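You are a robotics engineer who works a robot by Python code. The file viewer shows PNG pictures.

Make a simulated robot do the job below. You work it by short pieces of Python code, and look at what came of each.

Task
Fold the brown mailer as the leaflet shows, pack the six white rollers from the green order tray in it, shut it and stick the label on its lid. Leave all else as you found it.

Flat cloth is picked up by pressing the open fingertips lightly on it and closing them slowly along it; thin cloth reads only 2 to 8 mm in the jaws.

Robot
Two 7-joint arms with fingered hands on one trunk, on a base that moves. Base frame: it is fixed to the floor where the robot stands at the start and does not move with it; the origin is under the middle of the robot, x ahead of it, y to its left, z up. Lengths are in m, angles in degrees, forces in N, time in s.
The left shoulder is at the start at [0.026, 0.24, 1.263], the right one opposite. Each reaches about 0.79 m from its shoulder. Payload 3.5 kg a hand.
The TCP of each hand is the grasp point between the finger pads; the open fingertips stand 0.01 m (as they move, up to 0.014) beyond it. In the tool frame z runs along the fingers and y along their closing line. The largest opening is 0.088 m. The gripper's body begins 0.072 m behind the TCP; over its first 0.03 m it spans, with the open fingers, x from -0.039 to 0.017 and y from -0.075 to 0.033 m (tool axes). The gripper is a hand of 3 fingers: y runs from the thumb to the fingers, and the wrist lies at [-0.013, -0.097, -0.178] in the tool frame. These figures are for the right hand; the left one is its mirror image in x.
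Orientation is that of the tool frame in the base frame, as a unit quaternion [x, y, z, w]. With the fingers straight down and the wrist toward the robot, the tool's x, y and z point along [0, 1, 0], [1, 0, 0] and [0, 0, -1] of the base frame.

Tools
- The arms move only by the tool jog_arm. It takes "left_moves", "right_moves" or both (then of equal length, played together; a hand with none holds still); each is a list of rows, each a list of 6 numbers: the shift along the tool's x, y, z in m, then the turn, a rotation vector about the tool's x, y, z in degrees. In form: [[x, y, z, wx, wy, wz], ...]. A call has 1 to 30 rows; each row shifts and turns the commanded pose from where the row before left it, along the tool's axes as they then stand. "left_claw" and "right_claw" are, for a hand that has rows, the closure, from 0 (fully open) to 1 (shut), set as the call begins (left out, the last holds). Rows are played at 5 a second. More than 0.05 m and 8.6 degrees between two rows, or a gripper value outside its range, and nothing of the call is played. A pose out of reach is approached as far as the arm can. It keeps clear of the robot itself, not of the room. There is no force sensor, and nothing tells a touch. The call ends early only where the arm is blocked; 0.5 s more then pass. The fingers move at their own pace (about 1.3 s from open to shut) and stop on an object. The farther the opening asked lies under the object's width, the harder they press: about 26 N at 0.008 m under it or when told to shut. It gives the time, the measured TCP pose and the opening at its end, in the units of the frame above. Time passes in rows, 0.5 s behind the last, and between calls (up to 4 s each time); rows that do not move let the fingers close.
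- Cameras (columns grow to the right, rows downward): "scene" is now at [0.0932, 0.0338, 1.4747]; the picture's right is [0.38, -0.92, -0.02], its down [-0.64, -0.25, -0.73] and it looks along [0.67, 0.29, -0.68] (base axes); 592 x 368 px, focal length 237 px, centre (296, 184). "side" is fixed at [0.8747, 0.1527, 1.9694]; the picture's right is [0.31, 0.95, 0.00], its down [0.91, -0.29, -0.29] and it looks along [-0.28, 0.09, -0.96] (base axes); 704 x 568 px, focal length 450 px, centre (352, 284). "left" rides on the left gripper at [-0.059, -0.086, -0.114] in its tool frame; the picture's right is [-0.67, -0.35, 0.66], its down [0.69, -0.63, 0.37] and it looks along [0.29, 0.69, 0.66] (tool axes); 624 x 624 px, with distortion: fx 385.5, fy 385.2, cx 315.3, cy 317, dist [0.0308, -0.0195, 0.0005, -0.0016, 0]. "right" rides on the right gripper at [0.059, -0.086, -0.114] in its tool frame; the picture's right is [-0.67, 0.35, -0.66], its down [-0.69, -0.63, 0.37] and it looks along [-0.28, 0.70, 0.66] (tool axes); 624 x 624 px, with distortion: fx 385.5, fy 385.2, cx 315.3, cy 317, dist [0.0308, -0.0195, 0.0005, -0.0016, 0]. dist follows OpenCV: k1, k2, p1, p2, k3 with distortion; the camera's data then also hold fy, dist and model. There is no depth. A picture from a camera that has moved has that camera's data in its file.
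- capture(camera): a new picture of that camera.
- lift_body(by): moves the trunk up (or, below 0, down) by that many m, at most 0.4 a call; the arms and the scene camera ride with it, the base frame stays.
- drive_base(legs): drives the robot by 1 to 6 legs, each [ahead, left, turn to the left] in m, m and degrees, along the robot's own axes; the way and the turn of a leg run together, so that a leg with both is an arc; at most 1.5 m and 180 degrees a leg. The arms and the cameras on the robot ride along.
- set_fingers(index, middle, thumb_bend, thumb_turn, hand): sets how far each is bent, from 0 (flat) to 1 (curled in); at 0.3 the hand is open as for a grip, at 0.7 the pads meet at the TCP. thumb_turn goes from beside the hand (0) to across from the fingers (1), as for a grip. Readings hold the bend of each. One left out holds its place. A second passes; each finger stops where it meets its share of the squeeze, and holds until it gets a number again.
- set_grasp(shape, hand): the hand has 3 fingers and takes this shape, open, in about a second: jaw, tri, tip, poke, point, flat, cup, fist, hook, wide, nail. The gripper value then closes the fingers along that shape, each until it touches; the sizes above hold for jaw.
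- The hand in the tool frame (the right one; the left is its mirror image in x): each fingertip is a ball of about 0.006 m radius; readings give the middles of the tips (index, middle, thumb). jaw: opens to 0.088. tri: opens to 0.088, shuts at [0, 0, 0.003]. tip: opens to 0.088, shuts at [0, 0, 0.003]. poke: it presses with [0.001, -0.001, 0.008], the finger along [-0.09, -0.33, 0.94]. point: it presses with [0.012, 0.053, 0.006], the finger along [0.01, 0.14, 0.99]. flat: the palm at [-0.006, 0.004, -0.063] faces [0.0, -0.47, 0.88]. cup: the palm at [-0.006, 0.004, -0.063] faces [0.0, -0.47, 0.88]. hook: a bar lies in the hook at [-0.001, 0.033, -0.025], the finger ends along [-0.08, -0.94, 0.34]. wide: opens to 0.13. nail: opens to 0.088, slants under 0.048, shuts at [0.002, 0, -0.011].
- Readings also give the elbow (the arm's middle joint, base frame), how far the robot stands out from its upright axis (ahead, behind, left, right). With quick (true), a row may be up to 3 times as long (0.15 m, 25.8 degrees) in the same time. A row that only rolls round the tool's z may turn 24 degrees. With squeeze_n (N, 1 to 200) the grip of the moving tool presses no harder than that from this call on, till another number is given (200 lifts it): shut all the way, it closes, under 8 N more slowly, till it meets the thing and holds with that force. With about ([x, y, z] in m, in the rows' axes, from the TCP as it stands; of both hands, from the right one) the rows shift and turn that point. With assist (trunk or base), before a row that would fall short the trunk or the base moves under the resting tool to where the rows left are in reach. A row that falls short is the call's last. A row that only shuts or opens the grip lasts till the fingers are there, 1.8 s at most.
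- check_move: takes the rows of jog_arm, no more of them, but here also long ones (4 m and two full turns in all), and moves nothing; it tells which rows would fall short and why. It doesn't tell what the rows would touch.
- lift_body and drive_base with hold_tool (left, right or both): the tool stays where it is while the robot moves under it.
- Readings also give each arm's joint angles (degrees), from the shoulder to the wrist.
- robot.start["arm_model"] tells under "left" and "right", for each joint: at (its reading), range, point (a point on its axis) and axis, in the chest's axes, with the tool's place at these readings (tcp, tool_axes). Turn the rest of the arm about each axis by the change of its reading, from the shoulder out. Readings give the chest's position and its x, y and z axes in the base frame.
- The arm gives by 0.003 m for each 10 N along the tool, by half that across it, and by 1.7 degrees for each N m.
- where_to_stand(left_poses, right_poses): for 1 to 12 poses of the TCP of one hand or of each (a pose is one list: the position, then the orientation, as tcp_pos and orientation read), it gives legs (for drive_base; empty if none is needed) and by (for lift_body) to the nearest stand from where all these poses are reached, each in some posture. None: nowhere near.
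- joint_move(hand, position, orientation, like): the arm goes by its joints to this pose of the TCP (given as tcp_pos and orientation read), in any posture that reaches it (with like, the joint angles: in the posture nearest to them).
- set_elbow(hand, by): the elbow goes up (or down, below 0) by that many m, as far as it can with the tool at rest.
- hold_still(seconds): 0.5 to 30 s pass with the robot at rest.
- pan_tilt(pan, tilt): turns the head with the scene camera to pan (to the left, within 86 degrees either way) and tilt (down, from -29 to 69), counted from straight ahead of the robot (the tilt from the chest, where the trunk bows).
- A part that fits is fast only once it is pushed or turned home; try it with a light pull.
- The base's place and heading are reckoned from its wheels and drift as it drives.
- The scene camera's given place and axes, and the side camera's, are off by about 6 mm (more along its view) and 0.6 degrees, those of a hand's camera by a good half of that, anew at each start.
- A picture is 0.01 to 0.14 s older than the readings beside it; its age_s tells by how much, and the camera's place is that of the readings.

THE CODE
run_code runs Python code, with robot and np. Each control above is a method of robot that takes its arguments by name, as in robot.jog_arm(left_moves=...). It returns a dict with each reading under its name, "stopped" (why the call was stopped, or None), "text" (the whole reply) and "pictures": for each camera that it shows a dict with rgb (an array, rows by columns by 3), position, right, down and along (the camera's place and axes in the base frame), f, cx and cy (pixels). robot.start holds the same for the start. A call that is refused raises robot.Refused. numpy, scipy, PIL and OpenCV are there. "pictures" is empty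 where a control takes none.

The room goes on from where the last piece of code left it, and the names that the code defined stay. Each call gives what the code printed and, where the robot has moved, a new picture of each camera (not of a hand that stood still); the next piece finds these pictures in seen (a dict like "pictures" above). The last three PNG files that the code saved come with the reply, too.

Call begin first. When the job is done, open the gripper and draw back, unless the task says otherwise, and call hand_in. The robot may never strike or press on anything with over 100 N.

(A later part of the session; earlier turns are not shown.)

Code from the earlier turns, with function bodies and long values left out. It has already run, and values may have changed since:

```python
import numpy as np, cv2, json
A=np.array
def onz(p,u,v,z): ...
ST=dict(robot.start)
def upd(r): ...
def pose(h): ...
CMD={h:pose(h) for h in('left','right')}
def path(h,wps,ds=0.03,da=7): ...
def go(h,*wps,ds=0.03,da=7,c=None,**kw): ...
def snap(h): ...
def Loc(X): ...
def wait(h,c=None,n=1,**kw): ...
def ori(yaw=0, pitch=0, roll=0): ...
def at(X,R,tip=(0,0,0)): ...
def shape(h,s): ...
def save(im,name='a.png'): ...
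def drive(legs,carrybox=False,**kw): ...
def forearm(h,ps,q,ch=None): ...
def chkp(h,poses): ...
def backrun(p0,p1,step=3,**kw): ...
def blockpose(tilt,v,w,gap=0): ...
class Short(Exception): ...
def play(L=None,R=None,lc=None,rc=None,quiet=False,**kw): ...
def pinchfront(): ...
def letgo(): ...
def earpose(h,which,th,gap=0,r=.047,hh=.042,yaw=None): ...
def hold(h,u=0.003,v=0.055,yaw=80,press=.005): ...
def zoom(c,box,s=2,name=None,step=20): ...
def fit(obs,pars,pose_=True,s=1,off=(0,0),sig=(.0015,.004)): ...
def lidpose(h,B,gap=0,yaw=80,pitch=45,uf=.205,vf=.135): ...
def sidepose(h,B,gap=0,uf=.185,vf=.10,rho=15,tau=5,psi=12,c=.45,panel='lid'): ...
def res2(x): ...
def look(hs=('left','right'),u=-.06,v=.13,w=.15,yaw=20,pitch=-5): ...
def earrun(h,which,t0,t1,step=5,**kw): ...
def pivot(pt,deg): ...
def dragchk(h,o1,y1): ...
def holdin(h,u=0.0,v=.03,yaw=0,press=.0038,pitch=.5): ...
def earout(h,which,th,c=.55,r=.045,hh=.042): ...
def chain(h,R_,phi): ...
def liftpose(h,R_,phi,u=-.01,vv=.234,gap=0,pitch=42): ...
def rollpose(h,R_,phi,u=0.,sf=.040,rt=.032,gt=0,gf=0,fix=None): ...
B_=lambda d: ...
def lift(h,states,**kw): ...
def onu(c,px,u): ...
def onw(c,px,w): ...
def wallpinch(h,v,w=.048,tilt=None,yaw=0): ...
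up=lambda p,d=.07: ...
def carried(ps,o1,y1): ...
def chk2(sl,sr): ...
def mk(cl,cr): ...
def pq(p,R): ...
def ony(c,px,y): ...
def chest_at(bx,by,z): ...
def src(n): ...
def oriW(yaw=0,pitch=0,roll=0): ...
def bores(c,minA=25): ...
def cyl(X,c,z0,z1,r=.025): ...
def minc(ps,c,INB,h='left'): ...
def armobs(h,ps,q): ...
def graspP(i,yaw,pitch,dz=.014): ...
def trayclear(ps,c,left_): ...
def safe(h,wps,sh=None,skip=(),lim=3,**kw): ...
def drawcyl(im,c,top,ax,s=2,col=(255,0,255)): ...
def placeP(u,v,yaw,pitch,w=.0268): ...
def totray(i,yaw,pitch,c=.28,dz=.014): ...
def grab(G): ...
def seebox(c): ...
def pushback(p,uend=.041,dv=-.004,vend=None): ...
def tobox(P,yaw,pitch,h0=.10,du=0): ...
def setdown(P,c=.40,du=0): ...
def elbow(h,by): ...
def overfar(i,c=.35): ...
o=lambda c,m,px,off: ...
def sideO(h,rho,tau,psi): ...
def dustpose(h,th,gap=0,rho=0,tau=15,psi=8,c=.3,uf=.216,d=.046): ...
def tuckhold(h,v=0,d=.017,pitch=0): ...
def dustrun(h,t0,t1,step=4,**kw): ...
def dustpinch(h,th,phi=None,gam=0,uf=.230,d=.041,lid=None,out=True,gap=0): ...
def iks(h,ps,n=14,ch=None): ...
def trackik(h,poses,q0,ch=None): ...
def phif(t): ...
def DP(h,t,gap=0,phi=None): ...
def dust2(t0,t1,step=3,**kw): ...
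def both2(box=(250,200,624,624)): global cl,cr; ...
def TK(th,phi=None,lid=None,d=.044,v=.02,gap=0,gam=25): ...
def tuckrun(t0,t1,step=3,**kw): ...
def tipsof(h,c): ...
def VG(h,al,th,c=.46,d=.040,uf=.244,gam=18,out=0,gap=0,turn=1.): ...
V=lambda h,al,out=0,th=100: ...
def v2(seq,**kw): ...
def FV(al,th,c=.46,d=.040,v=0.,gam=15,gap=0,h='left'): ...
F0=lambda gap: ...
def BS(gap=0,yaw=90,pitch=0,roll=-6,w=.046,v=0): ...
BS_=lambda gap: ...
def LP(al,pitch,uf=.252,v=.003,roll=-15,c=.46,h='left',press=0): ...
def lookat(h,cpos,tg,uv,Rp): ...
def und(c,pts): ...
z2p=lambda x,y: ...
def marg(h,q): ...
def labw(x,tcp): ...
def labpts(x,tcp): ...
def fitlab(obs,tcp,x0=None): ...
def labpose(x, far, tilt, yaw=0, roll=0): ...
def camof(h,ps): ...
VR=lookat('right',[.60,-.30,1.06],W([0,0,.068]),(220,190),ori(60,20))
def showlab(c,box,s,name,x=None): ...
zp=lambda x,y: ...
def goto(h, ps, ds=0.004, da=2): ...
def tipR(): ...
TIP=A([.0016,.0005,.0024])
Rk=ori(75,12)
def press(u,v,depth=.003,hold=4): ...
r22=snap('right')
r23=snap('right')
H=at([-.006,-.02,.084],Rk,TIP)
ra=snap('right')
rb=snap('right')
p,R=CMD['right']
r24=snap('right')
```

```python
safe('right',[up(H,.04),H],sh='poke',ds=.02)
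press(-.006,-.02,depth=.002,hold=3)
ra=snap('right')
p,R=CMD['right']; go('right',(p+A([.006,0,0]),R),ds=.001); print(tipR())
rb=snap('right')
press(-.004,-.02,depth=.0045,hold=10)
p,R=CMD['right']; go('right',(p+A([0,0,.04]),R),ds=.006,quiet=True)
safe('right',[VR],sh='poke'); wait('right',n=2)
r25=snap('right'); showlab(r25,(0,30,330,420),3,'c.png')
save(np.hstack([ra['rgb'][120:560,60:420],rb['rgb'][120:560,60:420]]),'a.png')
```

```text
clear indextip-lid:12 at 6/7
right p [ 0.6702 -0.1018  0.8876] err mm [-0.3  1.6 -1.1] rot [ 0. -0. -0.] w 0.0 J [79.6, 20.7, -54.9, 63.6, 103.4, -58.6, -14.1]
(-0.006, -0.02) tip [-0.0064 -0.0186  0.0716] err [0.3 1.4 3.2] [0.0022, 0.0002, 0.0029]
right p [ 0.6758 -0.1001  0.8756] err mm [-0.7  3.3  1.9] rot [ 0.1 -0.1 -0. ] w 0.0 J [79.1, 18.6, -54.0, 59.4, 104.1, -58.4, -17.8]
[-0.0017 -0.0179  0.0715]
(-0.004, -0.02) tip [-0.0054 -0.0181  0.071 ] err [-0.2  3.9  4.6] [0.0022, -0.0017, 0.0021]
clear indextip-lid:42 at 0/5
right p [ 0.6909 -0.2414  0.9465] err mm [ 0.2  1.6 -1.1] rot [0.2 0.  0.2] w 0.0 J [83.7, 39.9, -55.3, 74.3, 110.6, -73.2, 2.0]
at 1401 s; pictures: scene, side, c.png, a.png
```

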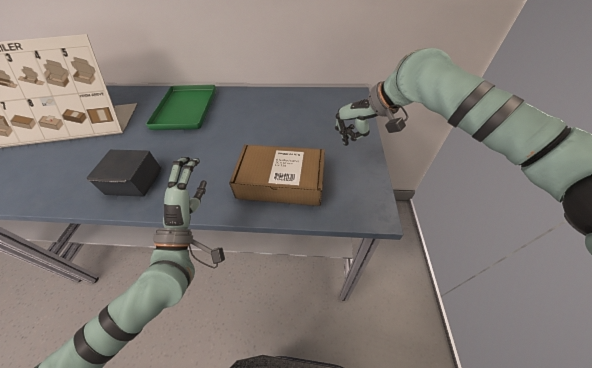

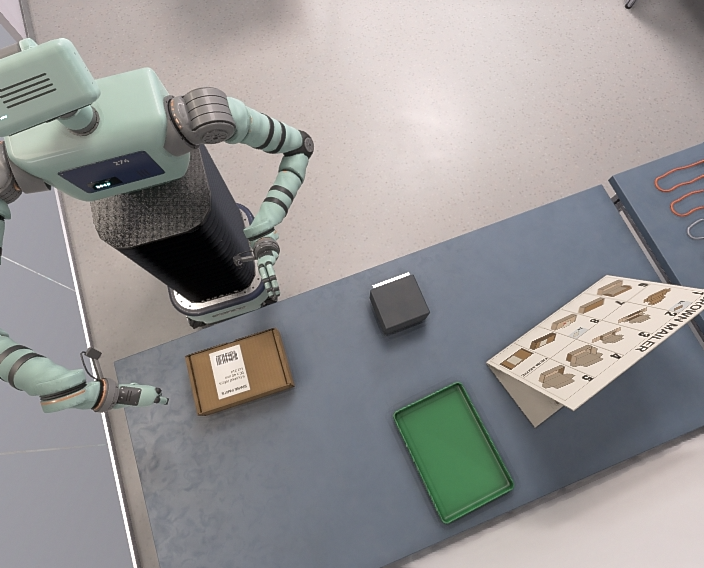

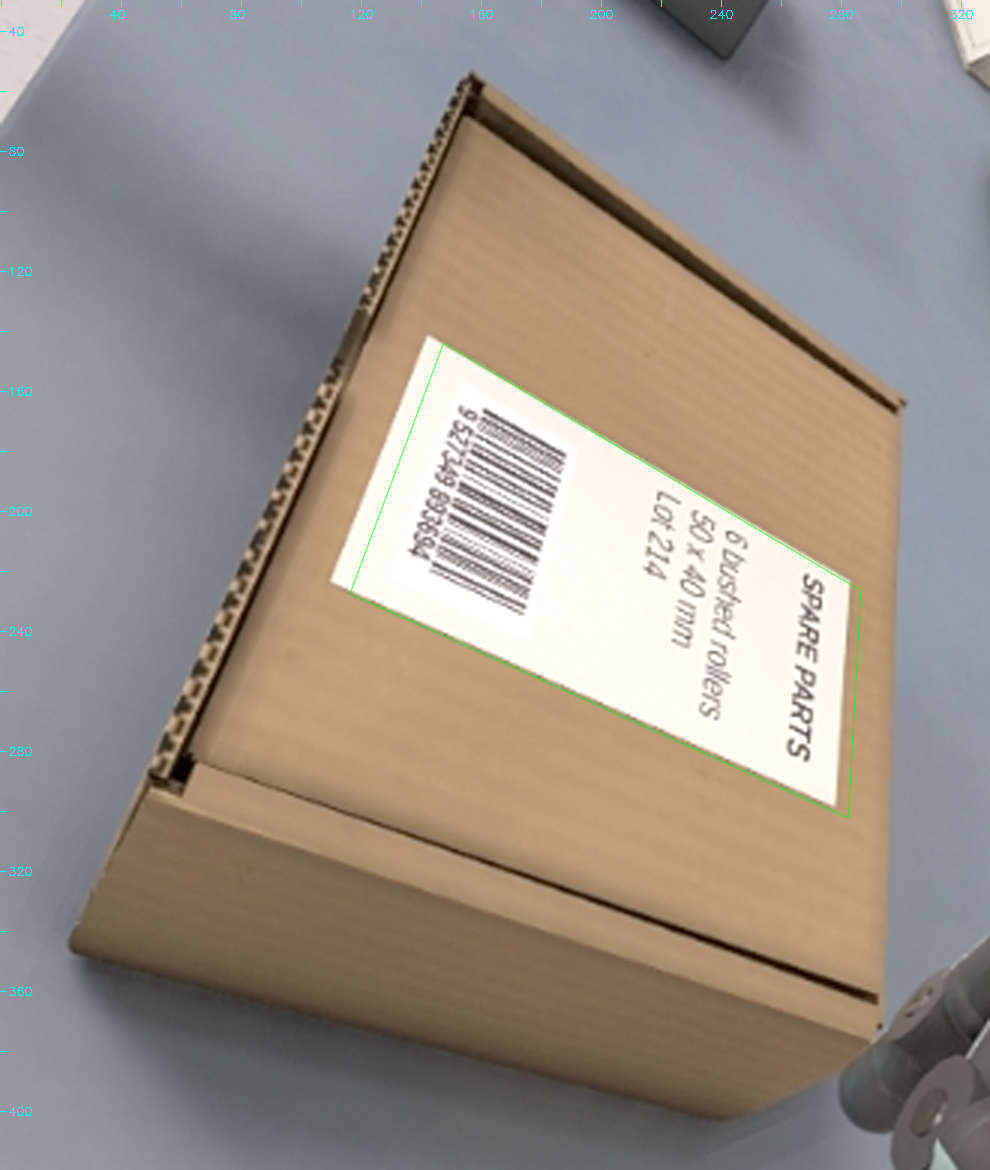

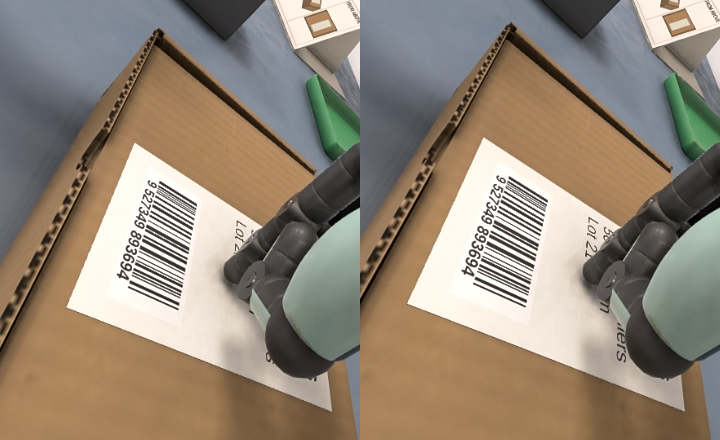

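```python
zp=lambda x,y:((x+.5)/3-.5,30+(y+.5)/3-.5)
Bq=A([onz(r25,*zp(*p),.8705) for p in((149,790),(881,1043),(907,401),(472,71))]); Lq=A([onz(r25,*zp(*p),z) for p,z in(((331,581),.868),((835,806),.8698),((850,580),.8698),((427,335),.868))])
print('label centre from box centre (ahead, left) mm',((Loc(Lq.mean(0))-Loc(Bq.mean(0)))[:2]*1000).round(1),'turn',np.degrees(np.arctan2(*(Lq[1]+Lq[2]-Lq[0]-Lq[3])[[1,0]])-np.arctan2(*(Bq[1]+Bq[2]-Bq[0]-Bq[3])[[1,0]])).round(1))
p,R=CMD['right']; safe('right',[(p+A([-.03,-.02,.07]),R)],sh='poke')
shape('right','jaw'); wait('right',c=0,n=3); wait('left',c=0,n=3)
drive([[-.16,0,0]])
upd(robot.hold_still(seconds=10))
s1=snap('side'); s0=robot.start['pictures']['side']
save(np.hstack([s0['rgb'][200:568,90:704],s1['rgb'][200:568,90:704]]),'a.png')
r26=snap('right'); zoom(r26,(100,60,460,400),3,'b.png'); print(pose('left')[0],pose('right')[0])
```

```text
label centre from box centre (ahead, left) mm [ -2.4 -19.2] turn 1.3
clear indextip-R2:107 at 0/3
right p [ 0.6625 -0.2601  1.0182] err mm [1.8 2.9 0.6] rot [ 0.  -0.2  0. ] w 0.0 J [88.2, 47.8, -53.5, 83.7, 117.1, -79.5, 10.1]
base [-0.0875 -0.1963 -0.5   ] None
[0.3851 0.0627 0.9598] [ 0.4994 -0.26    1.0167]
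at 1422 s; pictures: scene, right, left, side, a.png, b.png
```

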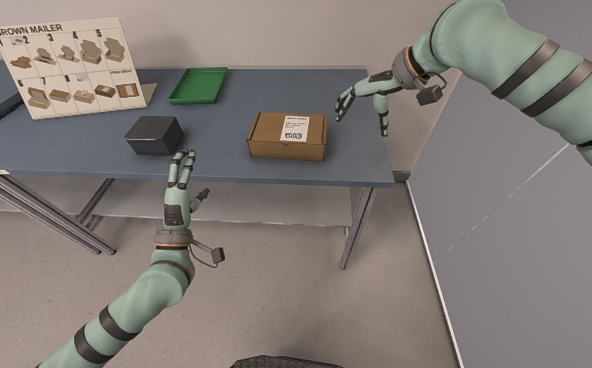

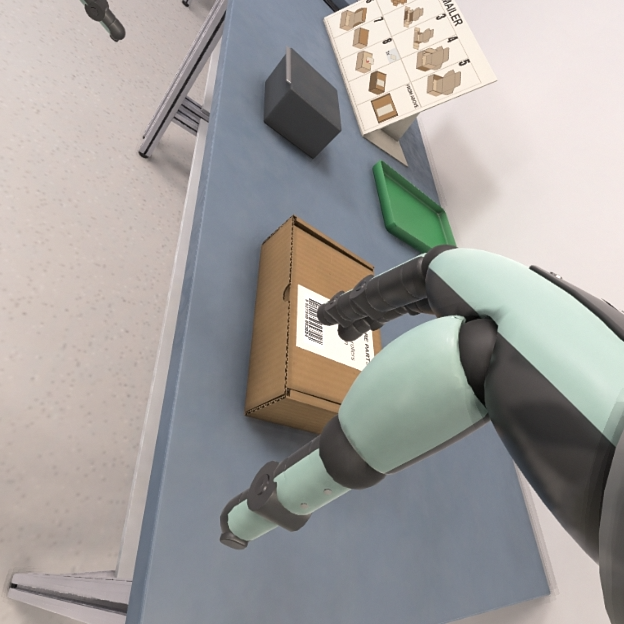

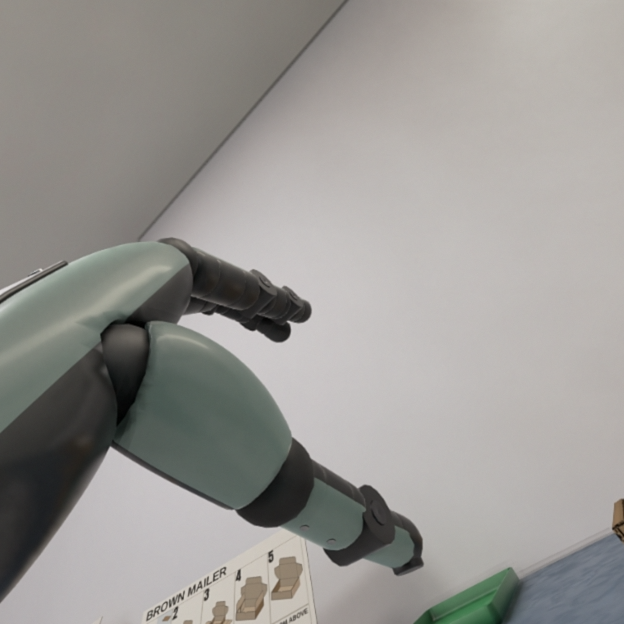

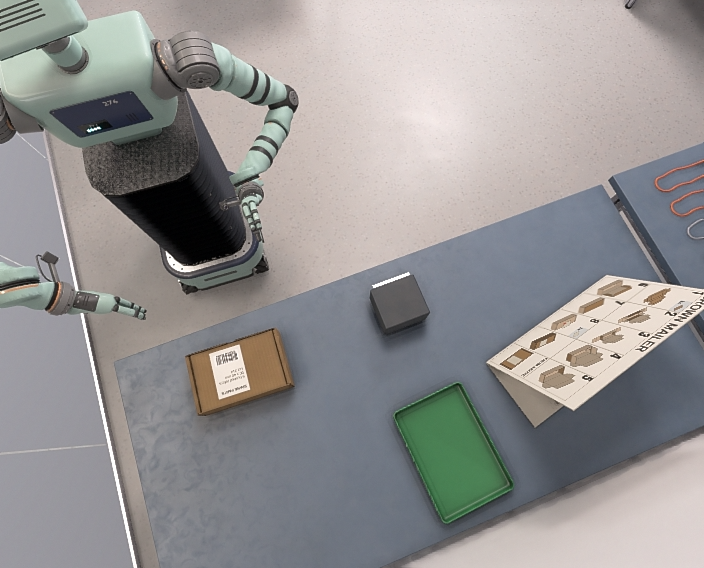

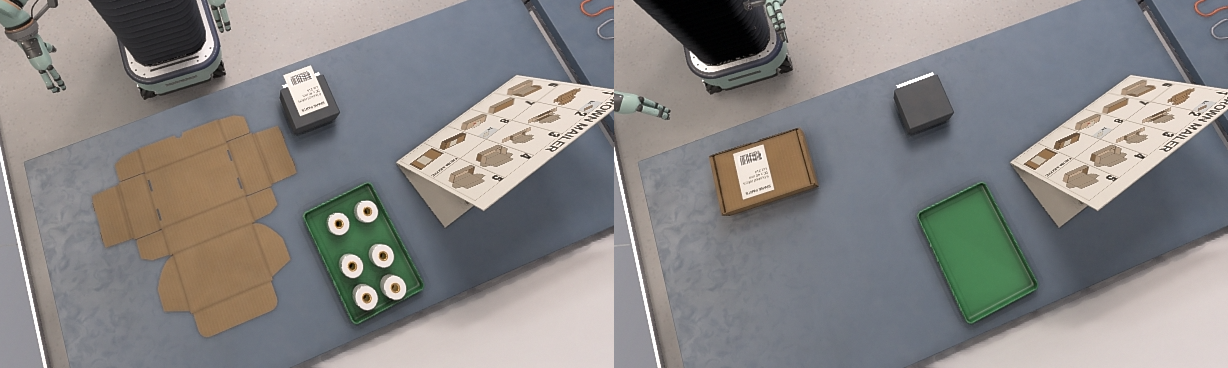

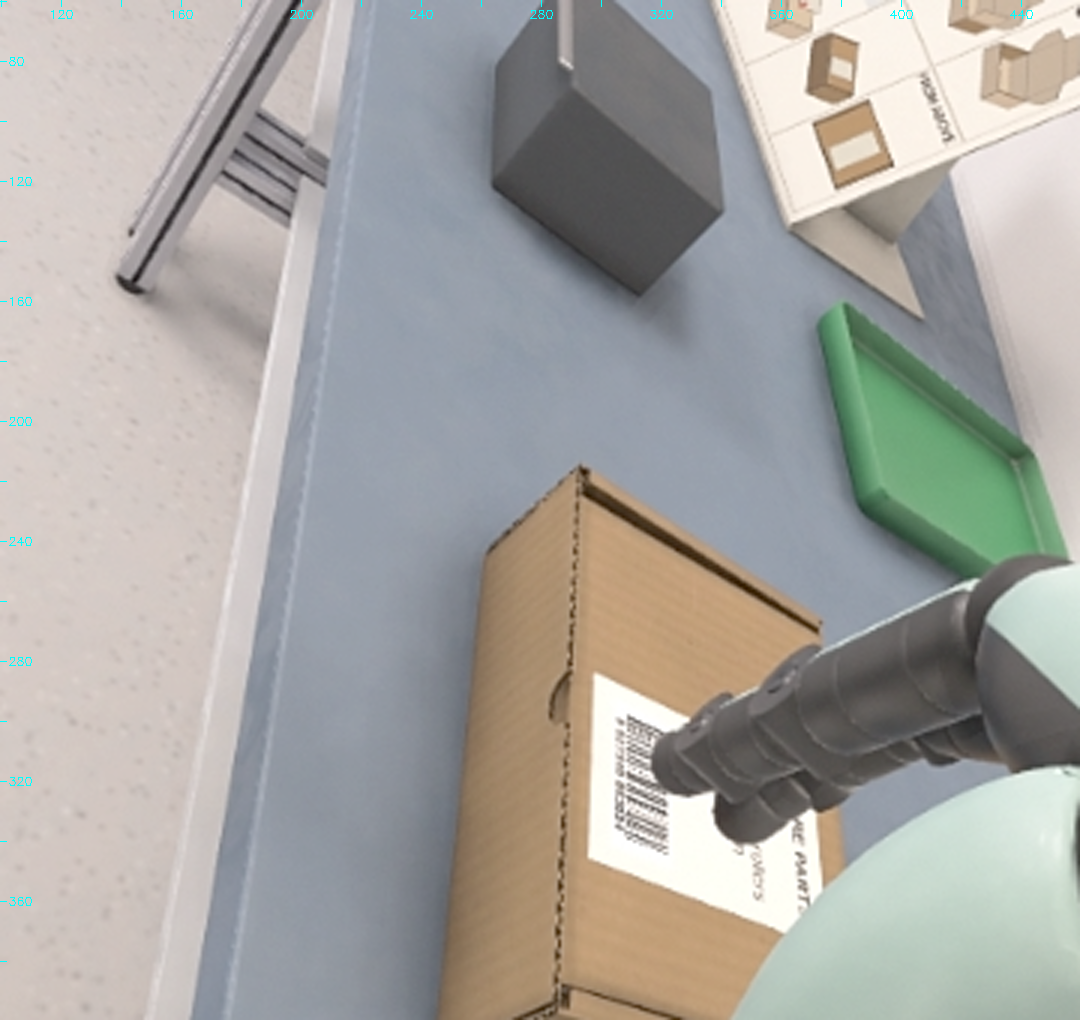

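Request:
hand_in()

```text
Handed in.
```

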